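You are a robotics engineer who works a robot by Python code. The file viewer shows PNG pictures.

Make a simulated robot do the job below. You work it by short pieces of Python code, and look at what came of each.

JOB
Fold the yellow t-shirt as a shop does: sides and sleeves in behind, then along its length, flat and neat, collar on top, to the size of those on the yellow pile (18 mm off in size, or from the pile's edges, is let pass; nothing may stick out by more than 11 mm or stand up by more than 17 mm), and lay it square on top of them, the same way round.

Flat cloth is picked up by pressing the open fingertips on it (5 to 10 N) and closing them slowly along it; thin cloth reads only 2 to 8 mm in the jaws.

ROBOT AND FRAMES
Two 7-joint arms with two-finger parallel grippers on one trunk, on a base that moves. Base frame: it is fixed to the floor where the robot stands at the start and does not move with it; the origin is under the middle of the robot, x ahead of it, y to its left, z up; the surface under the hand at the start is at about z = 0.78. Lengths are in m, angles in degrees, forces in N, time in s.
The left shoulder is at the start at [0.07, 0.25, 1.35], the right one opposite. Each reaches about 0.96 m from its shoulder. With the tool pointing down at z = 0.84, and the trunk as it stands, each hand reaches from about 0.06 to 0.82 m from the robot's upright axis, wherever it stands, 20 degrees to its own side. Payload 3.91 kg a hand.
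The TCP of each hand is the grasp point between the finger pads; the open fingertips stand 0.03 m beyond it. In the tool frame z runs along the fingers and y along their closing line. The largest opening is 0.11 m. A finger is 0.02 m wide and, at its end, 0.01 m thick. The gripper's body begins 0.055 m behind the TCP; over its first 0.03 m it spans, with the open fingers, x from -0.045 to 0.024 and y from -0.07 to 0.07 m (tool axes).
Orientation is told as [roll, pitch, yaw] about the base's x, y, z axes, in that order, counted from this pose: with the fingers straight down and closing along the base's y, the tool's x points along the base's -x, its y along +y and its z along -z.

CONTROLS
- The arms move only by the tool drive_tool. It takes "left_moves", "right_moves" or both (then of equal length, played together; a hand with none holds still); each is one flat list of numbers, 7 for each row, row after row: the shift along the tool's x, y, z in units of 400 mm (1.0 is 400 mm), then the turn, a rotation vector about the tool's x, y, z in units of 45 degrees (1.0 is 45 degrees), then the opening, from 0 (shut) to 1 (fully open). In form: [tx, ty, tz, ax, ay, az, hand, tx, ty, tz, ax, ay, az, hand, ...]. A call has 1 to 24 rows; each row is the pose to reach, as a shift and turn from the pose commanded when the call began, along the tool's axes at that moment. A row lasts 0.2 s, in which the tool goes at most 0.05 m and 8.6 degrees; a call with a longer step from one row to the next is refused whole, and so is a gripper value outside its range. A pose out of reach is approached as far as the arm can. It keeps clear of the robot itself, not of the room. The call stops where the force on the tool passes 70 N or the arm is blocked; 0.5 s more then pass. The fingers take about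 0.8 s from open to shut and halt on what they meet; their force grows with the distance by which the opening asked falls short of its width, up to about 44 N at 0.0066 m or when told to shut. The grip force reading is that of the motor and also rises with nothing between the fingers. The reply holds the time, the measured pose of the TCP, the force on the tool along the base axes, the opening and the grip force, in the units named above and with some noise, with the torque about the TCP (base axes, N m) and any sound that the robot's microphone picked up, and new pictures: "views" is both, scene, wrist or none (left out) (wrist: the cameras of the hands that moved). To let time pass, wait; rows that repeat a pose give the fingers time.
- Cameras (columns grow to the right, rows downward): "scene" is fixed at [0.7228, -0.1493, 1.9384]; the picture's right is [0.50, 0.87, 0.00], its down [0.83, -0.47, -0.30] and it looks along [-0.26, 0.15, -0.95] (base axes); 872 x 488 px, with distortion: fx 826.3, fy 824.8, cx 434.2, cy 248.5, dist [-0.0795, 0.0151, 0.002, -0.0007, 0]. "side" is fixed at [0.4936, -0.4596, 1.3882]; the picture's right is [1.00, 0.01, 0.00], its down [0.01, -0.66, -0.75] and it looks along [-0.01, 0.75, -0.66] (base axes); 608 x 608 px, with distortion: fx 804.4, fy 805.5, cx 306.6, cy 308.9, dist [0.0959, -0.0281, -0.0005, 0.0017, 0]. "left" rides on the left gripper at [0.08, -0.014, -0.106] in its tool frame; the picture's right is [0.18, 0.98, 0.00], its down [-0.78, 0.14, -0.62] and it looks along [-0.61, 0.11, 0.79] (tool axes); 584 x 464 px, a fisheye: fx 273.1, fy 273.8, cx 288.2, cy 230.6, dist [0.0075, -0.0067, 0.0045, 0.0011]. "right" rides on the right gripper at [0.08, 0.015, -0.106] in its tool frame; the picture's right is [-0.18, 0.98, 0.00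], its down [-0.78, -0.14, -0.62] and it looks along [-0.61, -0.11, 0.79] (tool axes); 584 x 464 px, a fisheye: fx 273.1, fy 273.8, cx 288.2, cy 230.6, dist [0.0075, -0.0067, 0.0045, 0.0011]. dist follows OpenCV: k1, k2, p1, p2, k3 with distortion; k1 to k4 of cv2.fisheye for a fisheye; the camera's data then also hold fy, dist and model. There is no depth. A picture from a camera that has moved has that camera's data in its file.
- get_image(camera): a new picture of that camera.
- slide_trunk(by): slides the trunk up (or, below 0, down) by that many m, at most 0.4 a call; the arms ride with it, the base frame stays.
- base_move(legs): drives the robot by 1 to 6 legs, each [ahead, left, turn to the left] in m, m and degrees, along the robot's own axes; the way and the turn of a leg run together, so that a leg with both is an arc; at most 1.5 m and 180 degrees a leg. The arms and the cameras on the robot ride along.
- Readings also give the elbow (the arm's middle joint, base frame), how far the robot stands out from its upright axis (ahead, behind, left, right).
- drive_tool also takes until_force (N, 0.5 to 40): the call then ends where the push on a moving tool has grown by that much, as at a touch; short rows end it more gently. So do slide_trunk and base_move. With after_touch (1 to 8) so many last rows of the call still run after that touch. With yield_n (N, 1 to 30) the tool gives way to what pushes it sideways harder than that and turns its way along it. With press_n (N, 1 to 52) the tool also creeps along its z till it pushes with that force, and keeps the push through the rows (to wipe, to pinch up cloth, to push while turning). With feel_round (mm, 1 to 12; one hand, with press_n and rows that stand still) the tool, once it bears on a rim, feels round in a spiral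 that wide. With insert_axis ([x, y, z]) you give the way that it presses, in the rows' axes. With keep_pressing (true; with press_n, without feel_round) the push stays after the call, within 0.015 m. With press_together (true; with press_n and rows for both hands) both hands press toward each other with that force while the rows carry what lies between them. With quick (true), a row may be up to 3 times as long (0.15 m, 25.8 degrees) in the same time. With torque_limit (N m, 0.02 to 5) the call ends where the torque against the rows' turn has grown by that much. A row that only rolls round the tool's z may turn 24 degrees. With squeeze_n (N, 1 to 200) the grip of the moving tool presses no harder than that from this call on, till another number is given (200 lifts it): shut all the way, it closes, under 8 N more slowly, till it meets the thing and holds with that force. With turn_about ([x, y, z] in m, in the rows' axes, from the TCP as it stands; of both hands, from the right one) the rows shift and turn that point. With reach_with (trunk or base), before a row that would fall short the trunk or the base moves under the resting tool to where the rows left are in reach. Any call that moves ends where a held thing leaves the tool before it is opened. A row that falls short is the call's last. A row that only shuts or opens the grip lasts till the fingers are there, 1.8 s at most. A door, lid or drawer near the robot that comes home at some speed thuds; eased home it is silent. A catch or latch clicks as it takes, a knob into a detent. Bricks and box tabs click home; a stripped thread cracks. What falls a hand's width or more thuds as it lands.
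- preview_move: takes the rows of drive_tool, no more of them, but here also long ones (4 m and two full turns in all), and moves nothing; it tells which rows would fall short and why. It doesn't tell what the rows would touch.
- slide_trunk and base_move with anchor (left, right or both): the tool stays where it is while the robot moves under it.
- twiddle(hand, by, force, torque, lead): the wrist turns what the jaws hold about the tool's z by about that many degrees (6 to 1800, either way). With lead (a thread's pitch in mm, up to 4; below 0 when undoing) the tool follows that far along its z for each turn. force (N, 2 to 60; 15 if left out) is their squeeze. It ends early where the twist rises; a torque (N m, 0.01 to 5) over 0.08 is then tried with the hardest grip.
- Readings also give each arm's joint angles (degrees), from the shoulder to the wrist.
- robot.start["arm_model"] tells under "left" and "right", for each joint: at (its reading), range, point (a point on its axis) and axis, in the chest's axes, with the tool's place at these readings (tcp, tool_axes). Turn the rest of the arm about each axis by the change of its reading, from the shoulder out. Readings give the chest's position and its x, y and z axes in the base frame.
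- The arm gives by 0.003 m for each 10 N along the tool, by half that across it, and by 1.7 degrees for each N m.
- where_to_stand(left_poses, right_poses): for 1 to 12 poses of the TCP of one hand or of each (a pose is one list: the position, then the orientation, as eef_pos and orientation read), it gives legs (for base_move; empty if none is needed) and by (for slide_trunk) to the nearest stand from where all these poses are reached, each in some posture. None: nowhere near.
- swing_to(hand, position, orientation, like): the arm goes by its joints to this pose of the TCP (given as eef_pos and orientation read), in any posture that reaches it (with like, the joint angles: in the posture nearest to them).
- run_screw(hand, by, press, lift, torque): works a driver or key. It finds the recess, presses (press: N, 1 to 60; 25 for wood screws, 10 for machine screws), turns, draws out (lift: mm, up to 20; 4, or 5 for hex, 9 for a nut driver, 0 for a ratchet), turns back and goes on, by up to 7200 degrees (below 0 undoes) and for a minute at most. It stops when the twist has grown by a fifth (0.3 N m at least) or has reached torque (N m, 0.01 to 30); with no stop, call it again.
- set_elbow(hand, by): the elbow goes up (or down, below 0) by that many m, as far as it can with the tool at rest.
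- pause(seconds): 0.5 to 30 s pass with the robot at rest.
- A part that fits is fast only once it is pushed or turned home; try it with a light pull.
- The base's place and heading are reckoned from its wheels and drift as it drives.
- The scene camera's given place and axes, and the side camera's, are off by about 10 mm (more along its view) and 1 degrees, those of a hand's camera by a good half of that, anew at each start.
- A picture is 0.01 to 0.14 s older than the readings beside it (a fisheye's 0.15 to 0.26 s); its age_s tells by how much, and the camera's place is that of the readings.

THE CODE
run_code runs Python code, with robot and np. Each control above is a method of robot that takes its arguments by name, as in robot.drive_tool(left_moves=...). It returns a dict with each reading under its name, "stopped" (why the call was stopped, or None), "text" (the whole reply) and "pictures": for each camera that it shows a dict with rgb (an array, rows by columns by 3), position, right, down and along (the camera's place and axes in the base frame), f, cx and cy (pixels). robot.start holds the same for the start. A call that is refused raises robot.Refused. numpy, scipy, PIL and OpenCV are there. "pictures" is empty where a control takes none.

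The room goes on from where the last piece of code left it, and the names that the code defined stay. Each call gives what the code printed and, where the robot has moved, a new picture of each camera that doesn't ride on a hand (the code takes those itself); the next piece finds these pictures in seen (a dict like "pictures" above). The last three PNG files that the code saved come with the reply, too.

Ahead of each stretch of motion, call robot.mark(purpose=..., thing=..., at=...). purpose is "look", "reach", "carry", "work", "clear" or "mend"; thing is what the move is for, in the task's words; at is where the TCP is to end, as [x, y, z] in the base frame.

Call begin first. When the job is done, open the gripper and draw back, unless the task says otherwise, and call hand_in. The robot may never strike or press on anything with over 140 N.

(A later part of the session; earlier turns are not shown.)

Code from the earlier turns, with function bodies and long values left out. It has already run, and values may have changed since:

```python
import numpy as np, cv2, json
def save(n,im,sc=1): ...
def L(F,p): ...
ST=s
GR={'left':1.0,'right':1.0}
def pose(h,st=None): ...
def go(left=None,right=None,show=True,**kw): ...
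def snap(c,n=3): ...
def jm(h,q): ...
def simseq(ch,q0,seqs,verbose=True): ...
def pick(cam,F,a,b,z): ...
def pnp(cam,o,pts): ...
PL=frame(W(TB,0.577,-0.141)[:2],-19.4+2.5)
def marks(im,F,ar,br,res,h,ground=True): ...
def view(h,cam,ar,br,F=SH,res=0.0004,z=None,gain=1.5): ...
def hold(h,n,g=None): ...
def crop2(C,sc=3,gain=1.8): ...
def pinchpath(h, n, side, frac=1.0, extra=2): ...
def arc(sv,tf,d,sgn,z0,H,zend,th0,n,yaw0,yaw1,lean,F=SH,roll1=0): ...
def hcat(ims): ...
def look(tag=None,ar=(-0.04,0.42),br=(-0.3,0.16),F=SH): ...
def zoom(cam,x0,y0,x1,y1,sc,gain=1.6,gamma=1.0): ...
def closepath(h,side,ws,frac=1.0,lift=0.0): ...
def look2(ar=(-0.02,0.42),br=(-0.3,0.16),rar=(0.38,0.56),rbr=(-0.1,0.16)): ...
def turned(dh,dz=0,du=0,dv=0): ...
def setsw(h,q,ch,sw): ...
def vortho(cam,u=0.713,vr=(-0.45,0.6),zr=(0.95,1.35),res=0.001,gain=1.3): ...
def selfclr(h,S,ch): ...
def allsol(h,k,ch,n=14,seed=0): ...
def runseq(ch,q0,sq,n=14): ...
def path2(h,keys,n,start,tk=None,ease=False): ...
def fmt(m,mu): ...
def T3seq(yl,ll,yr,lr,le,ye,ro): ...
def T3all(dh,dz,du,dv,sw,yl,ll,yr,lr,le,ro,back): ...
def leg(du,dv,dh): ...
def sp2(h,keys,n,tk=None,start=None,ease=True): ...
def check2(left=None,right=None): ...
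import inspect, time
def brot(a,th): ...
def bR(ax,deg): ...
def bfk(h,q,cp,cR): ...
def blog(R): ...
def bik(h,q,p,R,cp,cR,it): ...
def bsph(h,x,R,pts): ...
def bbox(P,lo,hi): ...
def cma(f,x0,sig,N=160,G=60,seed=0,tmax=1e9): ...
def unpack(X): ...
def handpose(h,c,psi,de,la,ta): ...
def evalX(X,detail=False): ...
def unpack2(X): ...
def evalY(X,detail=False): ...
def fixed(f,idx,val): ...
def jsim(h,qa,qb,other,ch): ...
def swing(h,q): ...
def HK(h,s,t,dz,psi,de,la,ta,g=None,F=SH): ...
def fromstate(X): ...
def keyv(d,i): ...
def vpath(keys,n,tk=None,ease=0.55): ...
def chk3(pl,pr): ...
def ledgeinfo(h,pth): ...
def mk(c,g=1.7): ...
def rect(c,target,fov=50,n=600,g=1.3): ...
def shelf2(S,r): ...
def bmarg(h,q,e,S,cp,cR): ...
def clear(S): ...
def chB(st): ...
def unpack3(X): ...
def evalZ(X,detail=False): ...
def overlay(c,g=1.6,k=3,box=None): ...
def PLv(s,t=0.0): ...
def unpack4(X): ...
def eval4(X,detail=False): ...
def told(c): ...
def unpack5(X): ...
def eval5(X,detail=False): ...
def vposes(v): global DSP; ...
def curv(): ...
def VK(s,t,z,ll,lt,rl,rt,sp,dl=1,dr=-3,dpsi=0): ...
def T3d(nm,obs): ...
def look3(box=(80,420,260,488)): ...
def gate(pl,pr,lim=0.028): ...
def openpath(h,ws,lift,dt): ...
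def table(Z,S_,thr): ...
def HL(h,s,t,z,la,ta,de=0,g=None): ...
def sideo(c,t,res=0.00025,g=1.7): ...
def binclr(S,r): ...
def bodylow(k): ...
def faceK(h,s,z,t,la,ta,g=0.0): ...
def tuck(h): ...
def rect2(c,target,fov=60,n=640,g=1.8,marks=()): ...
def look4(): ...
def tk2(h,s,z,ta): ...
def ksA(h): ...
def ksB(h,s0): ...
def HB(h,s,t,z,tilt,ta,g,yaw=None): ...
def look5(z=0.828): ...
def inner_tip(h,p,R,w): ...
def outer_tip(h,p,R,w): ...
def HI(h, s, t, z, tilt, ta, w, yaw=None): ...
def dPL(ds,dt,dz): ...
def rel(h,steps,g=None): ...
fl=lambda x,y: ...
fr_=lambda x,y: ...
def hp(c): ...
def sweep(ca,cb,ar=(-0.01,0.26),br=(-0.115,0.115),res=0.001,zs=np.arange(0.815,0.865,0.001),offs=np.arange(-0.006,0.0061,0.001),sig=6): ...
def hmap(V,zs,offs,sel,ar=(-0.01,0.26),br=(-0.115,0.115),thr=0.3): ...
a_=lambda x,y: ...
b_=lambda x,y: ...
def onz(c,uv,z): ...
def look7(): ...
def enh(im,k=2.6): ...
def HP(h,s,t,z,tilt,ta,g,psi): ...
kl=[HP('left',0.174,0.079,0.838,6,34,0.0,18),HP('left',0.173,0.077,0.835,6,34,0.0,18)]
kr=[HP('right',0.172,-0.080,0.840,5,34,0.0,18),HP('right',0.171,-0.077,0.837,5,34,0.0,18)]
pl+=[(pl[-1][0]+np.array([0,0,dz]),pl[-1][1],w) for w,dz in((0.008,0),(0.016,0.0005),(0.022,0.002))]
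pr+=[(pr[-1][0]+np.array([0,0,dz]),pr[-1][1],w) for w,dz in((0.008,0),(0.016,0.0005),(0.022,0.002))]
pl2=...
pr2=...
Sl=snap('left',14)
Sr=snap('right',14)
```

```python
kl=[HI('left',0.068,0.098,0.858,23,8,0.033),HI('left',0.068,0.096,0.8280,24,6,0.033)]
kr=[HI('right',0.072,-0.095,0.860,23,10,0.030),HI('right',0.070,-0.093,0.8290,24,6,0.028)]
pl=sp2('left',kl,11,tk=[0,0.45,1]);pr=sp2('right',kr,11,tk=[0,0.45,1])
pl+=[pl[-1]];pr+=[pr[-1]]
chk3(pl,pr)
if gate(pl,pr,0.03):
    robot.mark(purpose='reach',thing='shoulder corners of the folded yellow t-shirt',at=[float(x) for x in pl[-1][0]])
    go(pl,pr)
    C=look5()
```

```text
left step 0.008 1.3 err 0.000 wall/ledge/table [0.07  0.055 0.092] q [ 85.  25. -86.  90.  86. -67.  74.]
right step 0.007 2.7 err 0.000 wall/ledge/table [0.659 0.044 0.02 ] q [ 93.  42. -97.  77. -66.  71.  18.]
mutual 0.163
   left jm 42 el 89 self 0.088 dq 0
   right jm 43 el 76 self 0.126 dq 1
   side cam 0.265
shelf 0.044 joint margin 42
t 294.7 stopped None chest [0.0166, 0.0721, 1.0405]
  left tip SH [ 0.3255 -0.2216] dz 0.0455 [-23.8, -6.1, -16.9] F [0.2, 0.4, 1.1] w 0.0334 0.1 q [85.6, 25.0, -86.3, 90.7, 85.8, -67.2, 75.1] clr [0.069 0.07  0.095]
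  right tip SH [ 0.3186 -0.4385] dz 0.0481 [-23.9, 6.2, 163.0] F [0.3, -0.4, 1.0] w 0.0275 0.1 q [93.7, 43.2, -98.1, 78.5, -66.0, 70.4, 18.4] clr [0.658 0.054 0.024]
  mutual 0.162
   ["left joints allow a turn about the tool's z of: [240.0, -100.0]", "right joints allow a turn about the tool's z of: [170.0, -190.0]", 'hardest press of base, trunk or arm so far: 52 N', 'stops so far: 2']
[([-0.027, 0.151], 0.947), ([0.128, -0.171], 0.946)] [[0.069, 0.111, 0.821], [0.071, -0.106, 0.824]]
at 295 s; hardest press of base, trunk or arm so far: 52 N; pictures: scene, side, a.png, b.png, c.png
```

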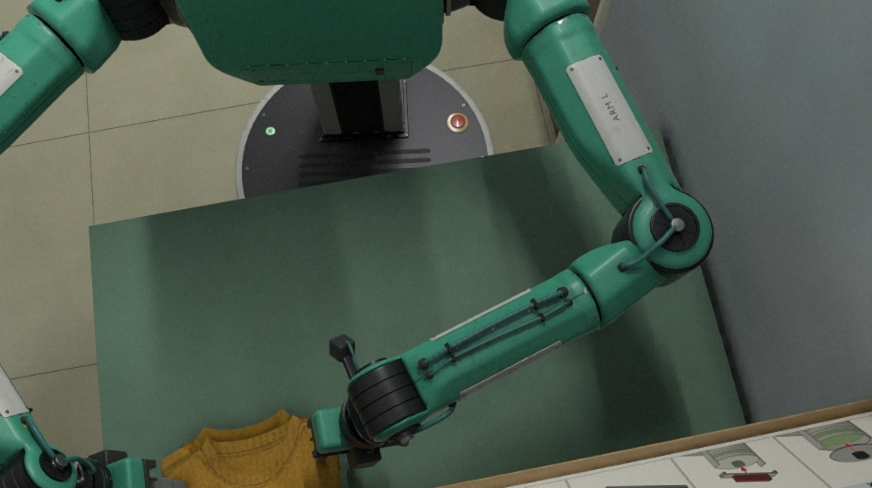

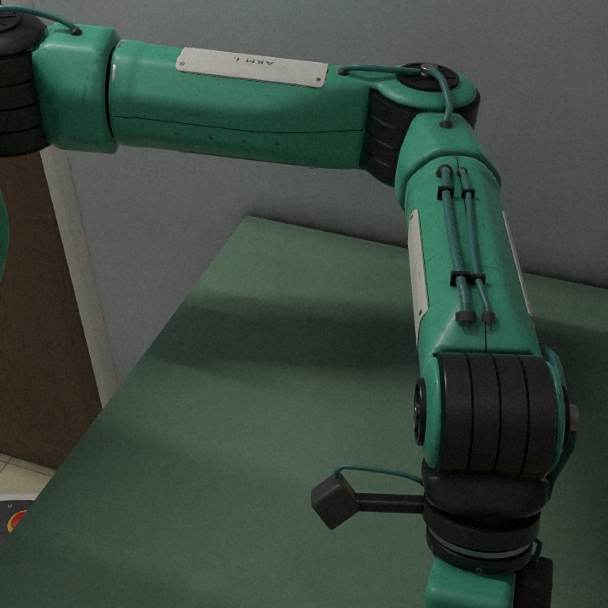

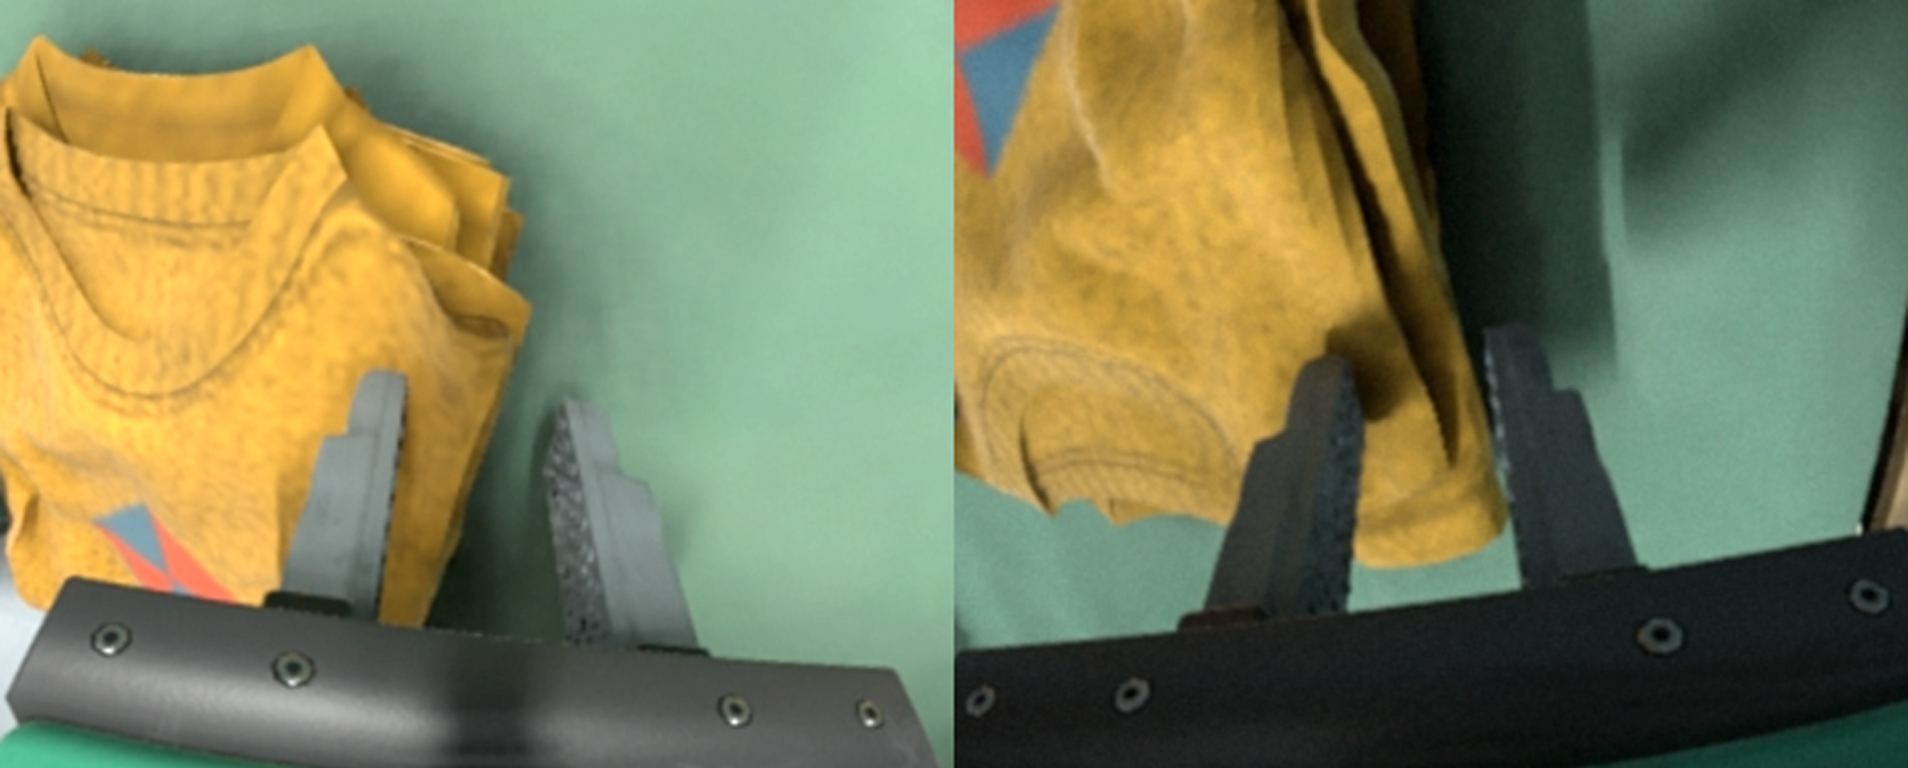

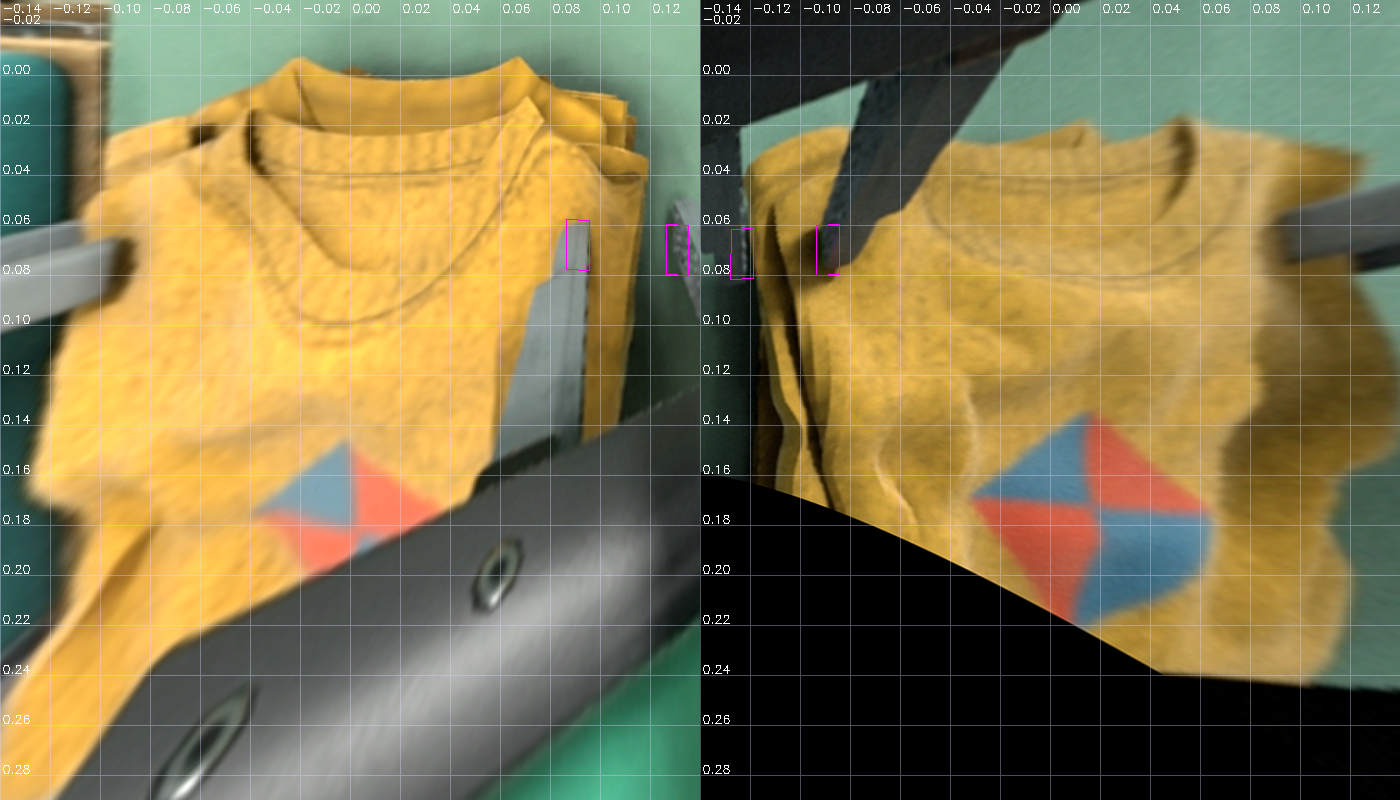

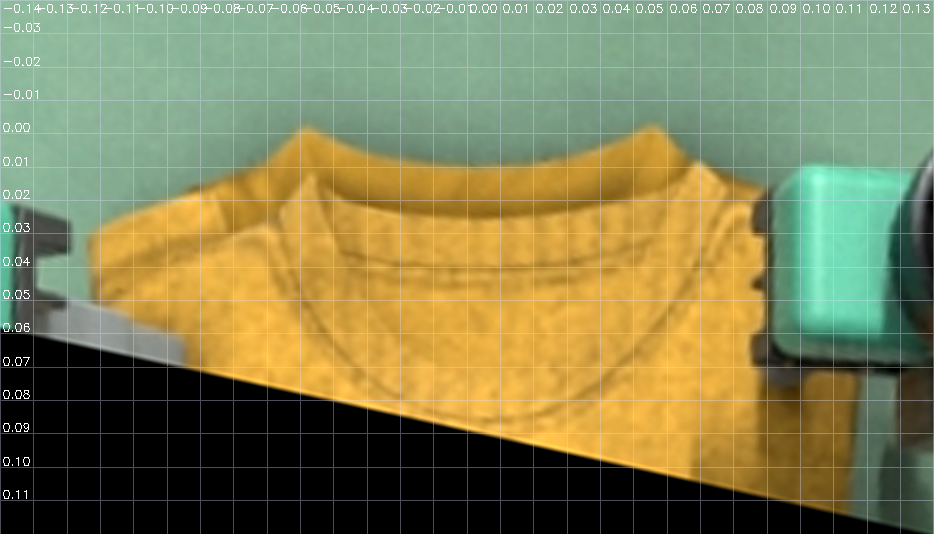

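```python
P={}
for h,sg,tls,zi in(('left',1,[24,23,23,24,26,28,30,30,30,30],0.8268),('right',-1,[21,19,19,21,24,27,30,30,30,30],0.8283)):
    p,R=pose(h);w0=ST[h+'_grip_width'];GR[h]=w0/0.11
    q=inner_tip(h,p,R,w0);s0,t0=L(PL,q)
    fr=np.array([0.05,0.18,0.33,0.48,0.63,0.78,0.9,1,1,1])
    zz=np.interp(np.arange(10),[0,3,7],[q[2],q[2]-0.0005,zi])
    P[h]=[HI(h,s0,t0+sg*0.001*f,zz[i],tls[i],6,w0*(1-f)) for i,f in enumerate(fr)]
    print(h,[np.round([L(PL,outer_tip(h,k[0],k[1],max(k[2],0.004)))[1],outer_tip(h,k[0],k[1],max(k[2],0.004))[2]],4).tolist() for k in P[h]])
if gate(P['left'],P['right']):
    robot.mark(purpose='reach',thing='shoulder corners of the folded yellow t-shirt',at=[float(x) for x in P['left'][-1][0]])
    go(P['left'],P['right'])
    C=look5()
```

```text
left [[0.1247, 0.8152], [0.1211, 0.8172], [0.1166, 0.819], [0.112, 0.8205], [0.1074, 0.8219], [0.103, 0.8237], [0.1001, 0.825], [0.1002, 0.8248], [0.1002, 0.8248], [0.1002, 0.8248]]
right [[-0.118, 0.8202], [-0.115, 0.822], [-0.1113, 0.8232], [-0.1074, 0.8239], [-0.1035, 0.8247], [-0.0997, 0.8259], [-0.0979, 0.8265], [-0.098, 0.8263], [-0.098, 0.8263], [-0.098, 0.8263]]
shelf 0.047 joint margin 44
t 296.6 stopped stopped in row 7 (left hand): the held thing left the tool; the commanded pose is now the measured one chest [0.0164, 0.0724, 1.0404]
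  left tip SH [ 0.3243 -0.2335] dz 0.0507 [-30.2, -5.8, -16.5] F [0.8, 1.1, 1.4] w 0.0044 6.0 q [83.2, 26.2, -83.8, 91.4, 86.1, -62.6, 74.0] clr [0.06  0.073 0.092]
  right tip SH [ 0.319  -0.4297] dz 0.0515 [-29.9, 5.8, 163.1] F [0.2, -0.5, 2.7] w 0.0031 44.0 q [91.2, 43.5, -95.1, 76.9, -61.4, 70.6, 15.1] clr [0.658 0.057 0.02 ]
  mutual 0.166
   ["left joints allow a turn about the tool's z of: [240.0, -100.0]", "right joints allow a turn about the tool's z of: [180.0, -190.0]", 'hardest press of base, trunk or arm so far: 52 N', 'stops so far: 2', 'stopped in row 7 (left hand): the held thing left the tool; the commanded pose is now the measured one']
[([-0.027, 0.154], 0.947), ([0.129, -0.174], 0.942)] [[0.068, 0.099, 0.827], [0.071, -0.097, 0.827]]
at 298 s; hardest press of base, trunk or arm so far: 52 N; pictures: scene, side, a.png, b.png, c.png
```

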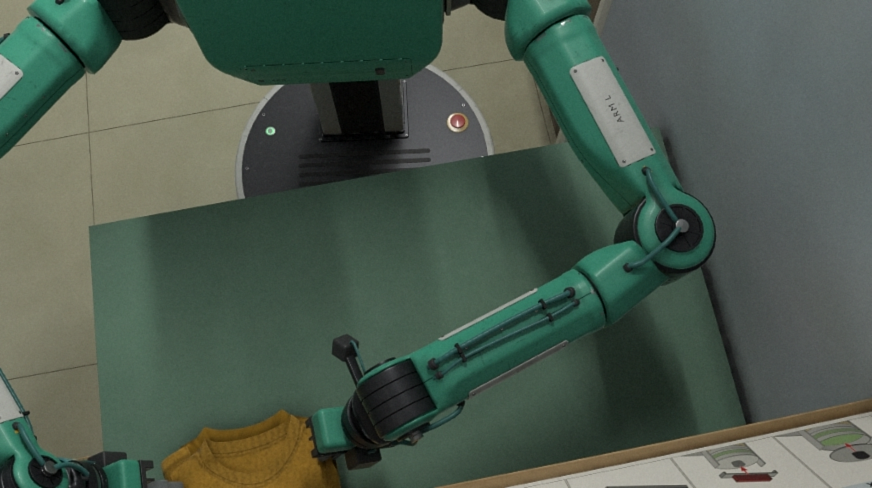

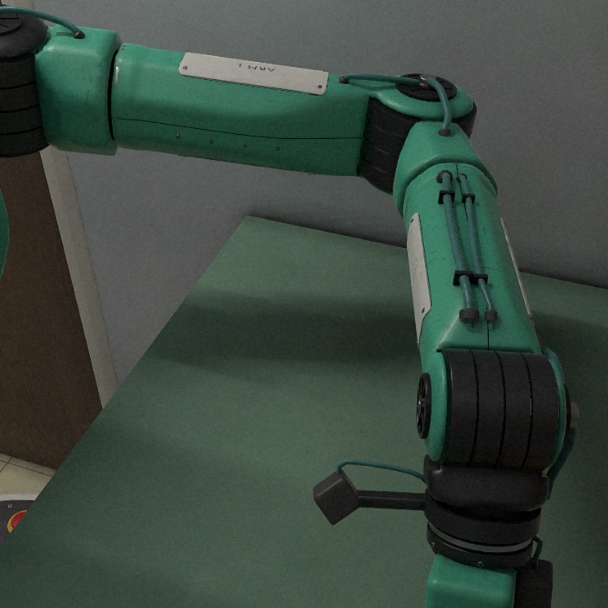

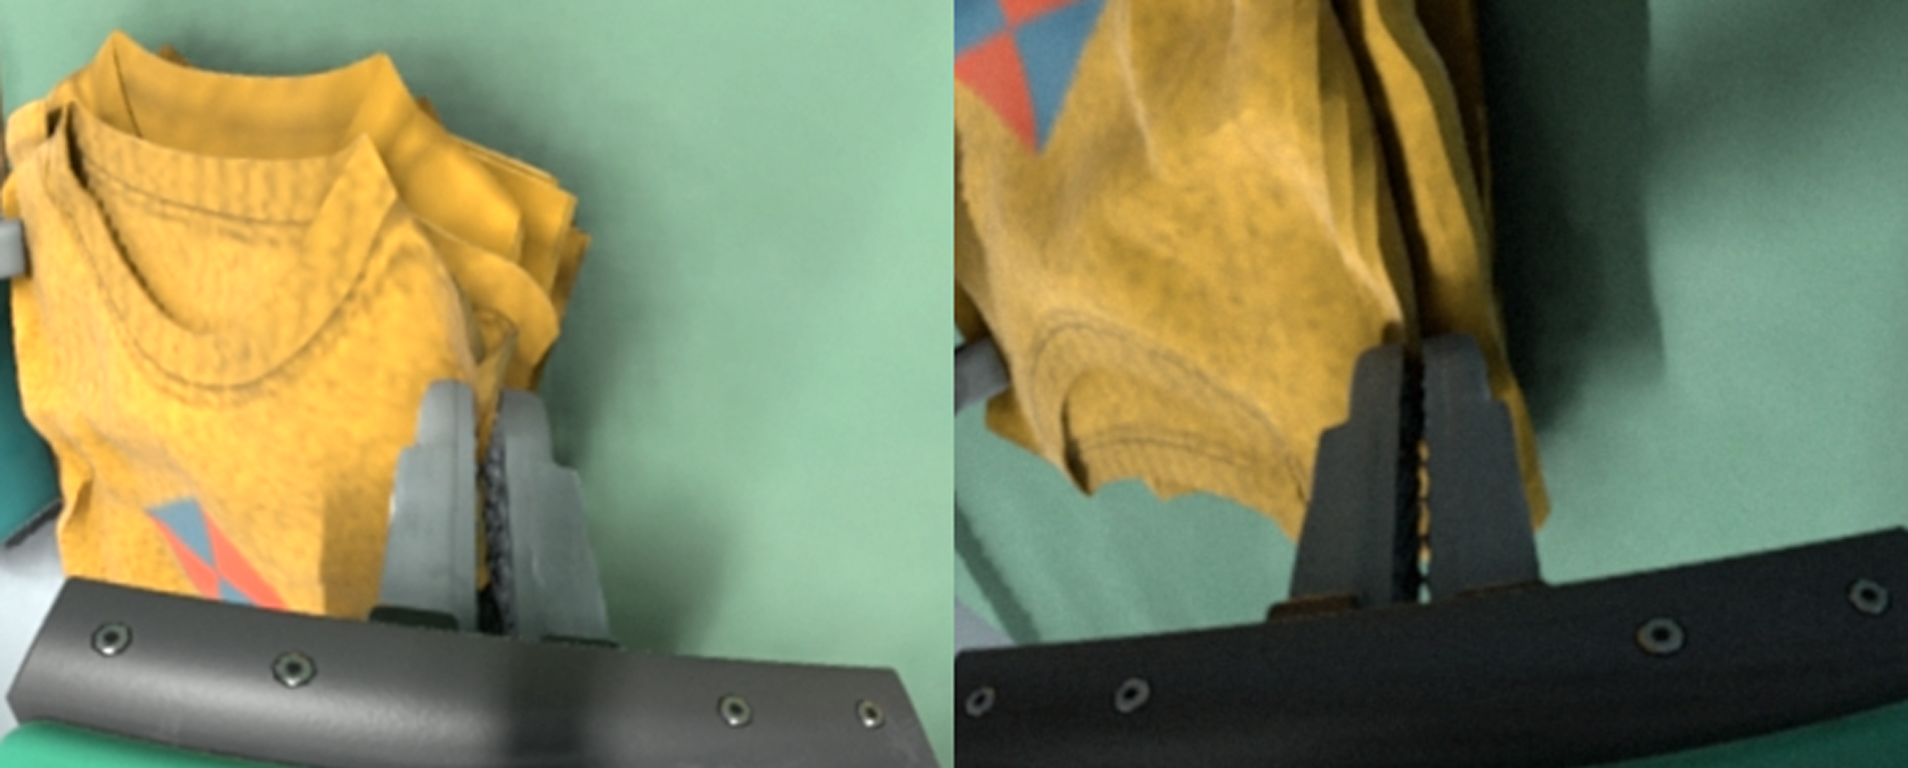

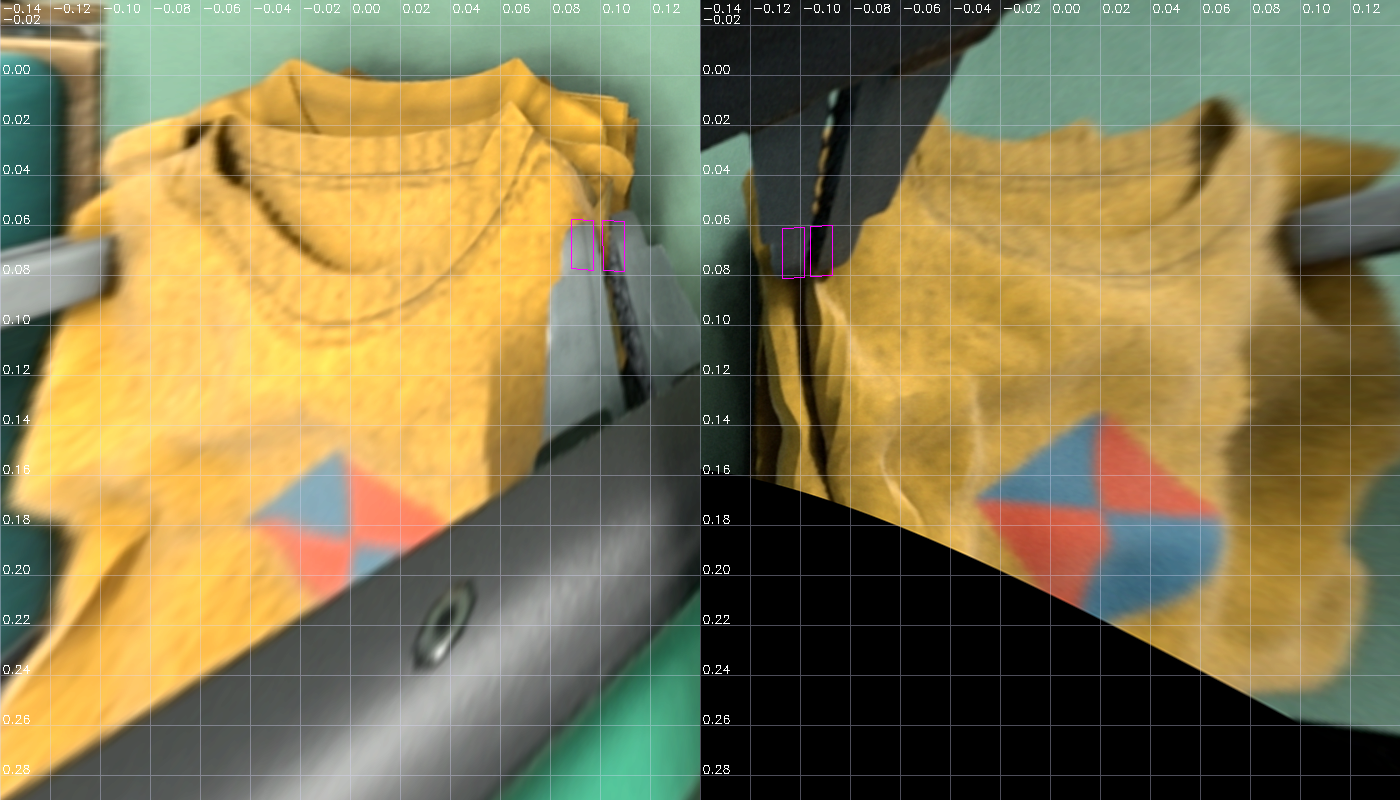

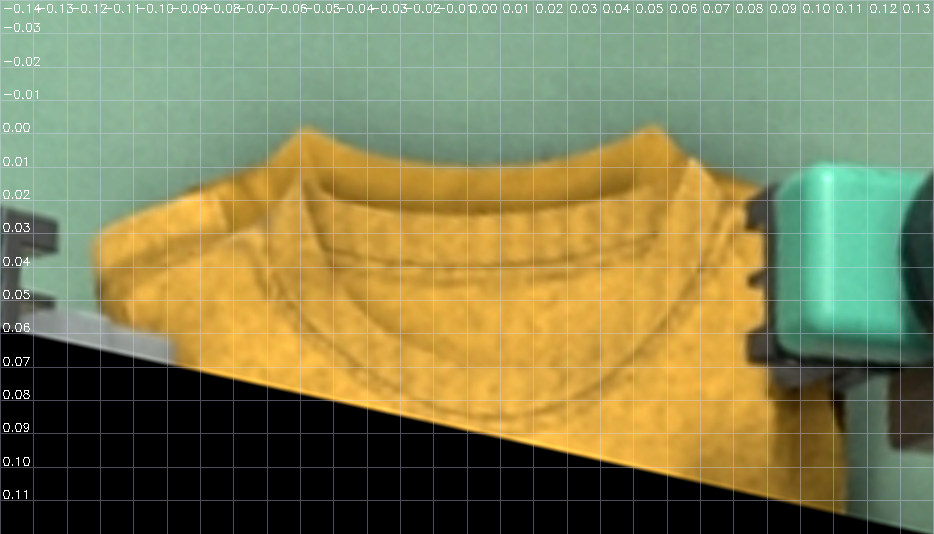

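```python
GR['left']=0.0;GR['right']=0.0
pl=hold('left',2,0.0);pr=hold('right',2,0.0)
pl+=sp2('left',[HB('left',0.066,0.098,0.831,29,6,0.0),HB('left',0.056,0.096,0.831,28,6,0.0)],7,tk=[0,0.35,1])
pr+=sp2('right',[HB('right',0.069,-0.098,0.834,29,6,0.0),HB('right',0.056,-0.100,0.834,29,6,0.0)],7,tk=[0,0.35,1])
if gate(pl,pr):
    robot.mark(purpose='work',thing='smooth the top half of the yellow t-shirt forward',at=[float(x) for x in pl[-1][0]])
    go(pl,pr)
    C=look5()
```

```text
shelf 0.051 joint margin 44
t 304.7 stopped None chest [0.0166, 0.0721, 1.0404]
  left tip SH [ 0.3123 -0.2361] dz 0.0553 [-27.9, -6.1, -17.0] F [0.5, 0.2, 0.4] w 0.0044 7.2 q [84.4, 25.3, -84.4, 92.8, 85.2, -64.7, 76.4] clr [0.067 0.078 0.099]
  right tip SH [ 0.304  -0.4321] dz 0.0583 [-29.3, 6.1, 163.1] F [0.3, -0.5, 0.8] w 0.0031 43.8 q [92.1, 45.9, -95.2, 80.7, -62.3, 70.4, 16.7] clr [0.658 0.063 0.025]
  mutual 0.161
   ["left joints allow a turn about the tool's z of: [240.0, -100.0]", "right joints allow a turn about the tool's z of: [180.0, -190.0]", 'hardest press of base, trunk or arm so far: 52 N', 'stops so far: 2']
[([-0.039, 0.146], 0.953), ([0.114, -0.176], 0.949)] [[0.056, 0.096, 0.831], [0.056, -0.1, 0.834]]
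at 305 s; hardest press of base, trunk or arm so far: 52 N; pictures: scene, side, a.png, b.png, c.png
```

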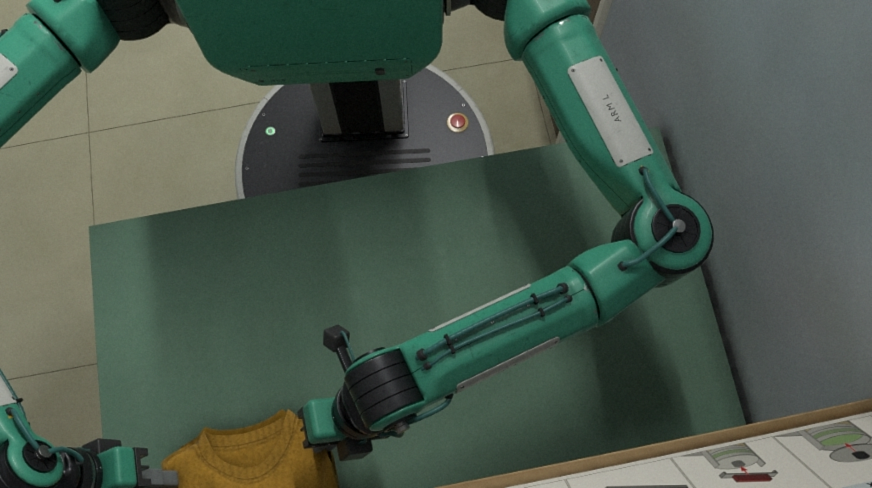

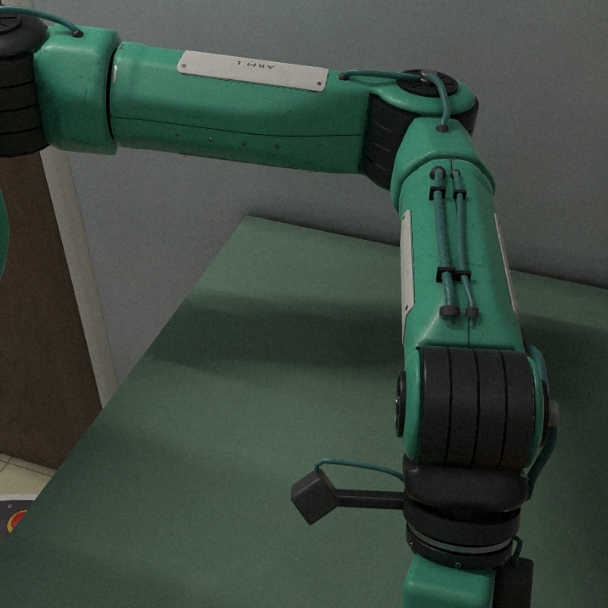

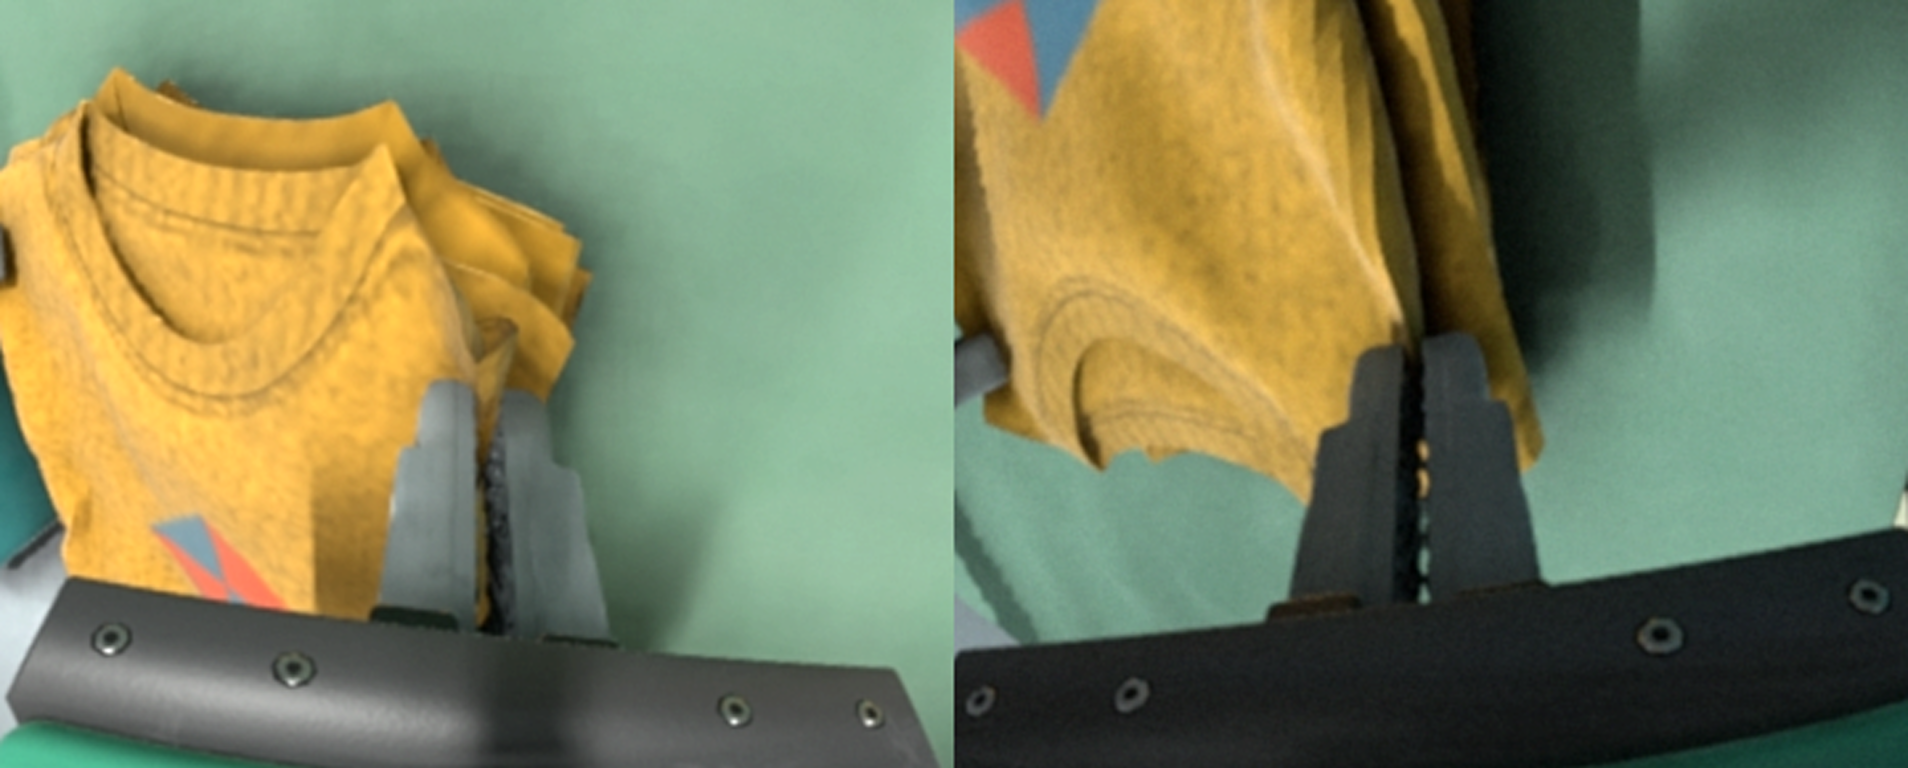

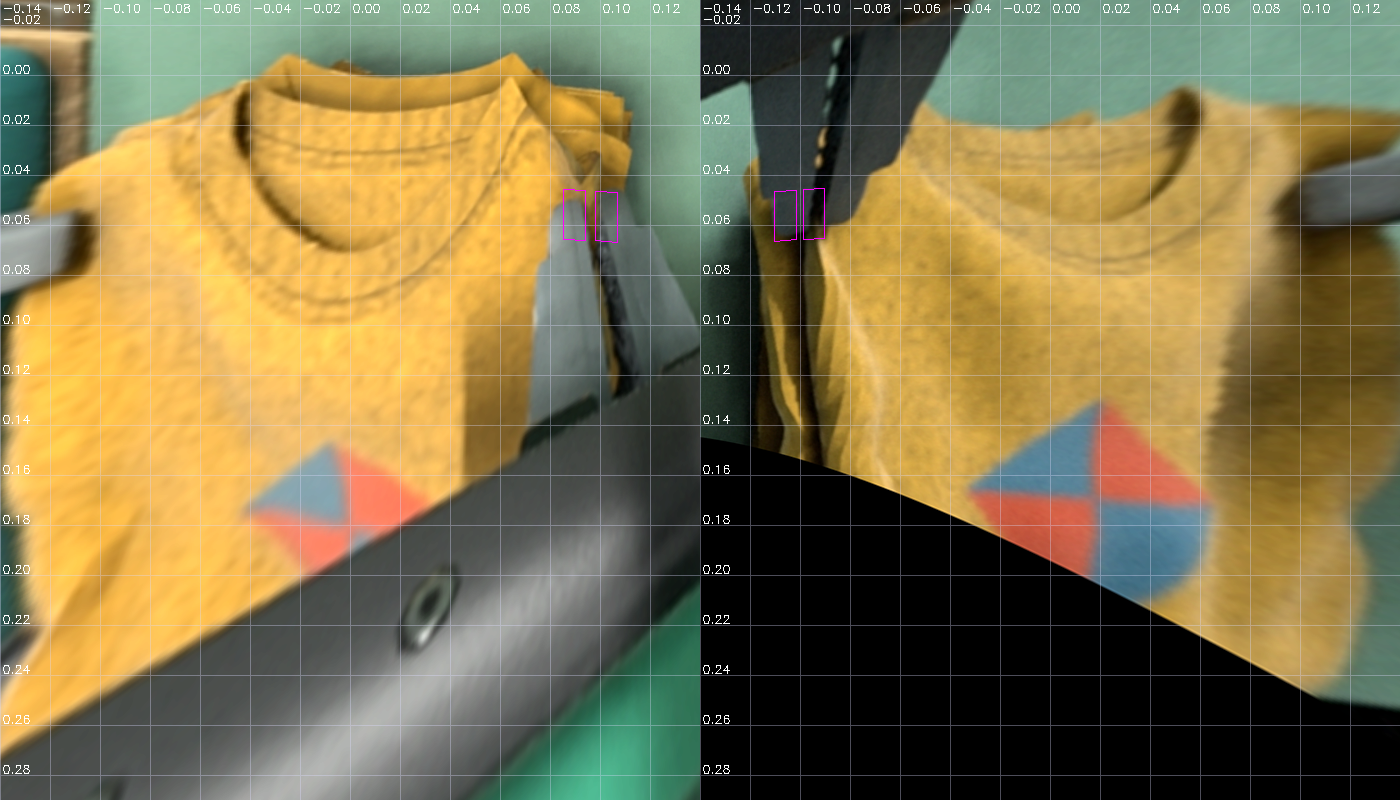

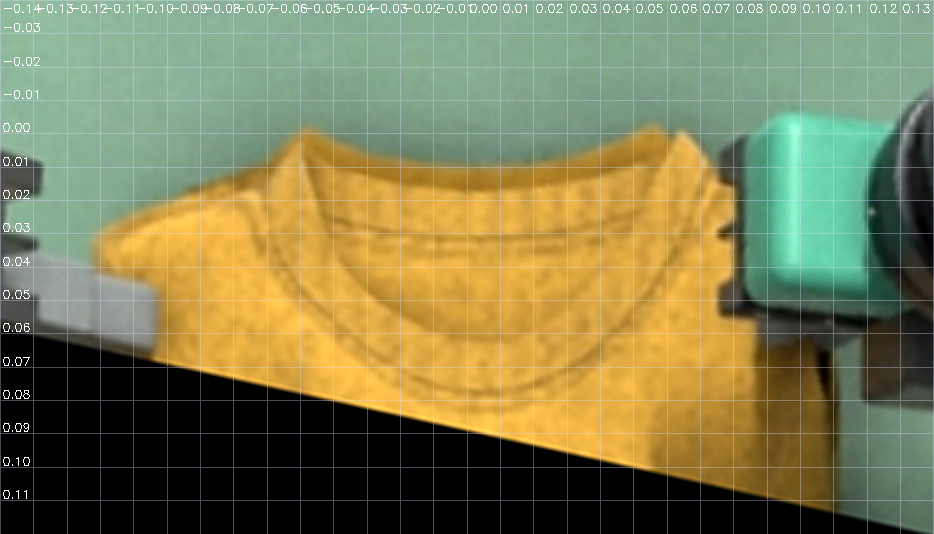

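```python
kr=[HB('right',0.055,-0.097,0.8277,30,6,0.0),HB('right',0.055,-0.087,0.8275,30,6,0.0),HB('right',0.055,-0.076,0.8278,30,6,0.0)]
kl=[HB('left',0.056,0.094,0.831,29,6,0.0),HB('left',0.056,0.087,0.830,30,6,0.0),HB('left',0.056,0.080,0.829,30,6,0.0)]
pl=sp2('left',kl,11,tk=[0,0.3,0.65,1]);pr=sp2('right',kr,11,tk=[0,0.3,0.65,1]);pl+=[pl[-1]];pr+=[pr[-1]]
if gate(pl,pr):
    robot.mark(purpose='work',thing='tuck in the front corners of the folded yellow t-shirt',at=[float(x) for x in pr[-1][0]])
    go(pl,pr)
    C=look5()
```

```text
shelf 0.062 joint margin 45
t 307.6 stopped None chest [0.0163, 0.0722, 1.0404]
  left tip SH [ 0.3111 -0.2514] dz 0.0531 [-29.9, -5.8, -16.7] F [0.4, 0.9, 0.8] w 0.0044 6.8 q [83.4, 23.9, -83.8, 91.6, 84.8, -63.1, 76.6] clr [0.076 0.08  0.094]
  right tip SH [ 0.3047 -0.4088] dz 0.0533 [-29.5, 5.9, 163.1] F [-0.7, -2.1, 3.9] w 0.0031 44.4 q [91.6, 44.5, -95.2, 82.1, -63.1, 68.8, 19.3] clr [0.658 0.067 0.033]
  mutual 0.126
   ["left joints allow a turn about the tool's z of: [240.0, -100.0]", "right joints allow a turn about the tool's z of: [180.0, -190.0]", 'hardest press of base, trunk or arm so far: 52 N', 'stops so far: 2']
[([-0.039, 0.135], 0.95), ([0.114, -0.153], 0.944)] [[0.056, 0.081, 0.829], [0.056, -0.077, 0.829]]
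at 309 s; hardest press of base, trunk or arm so far: 52 N; pictures: scene, side, a.png, b.png, c.png
```

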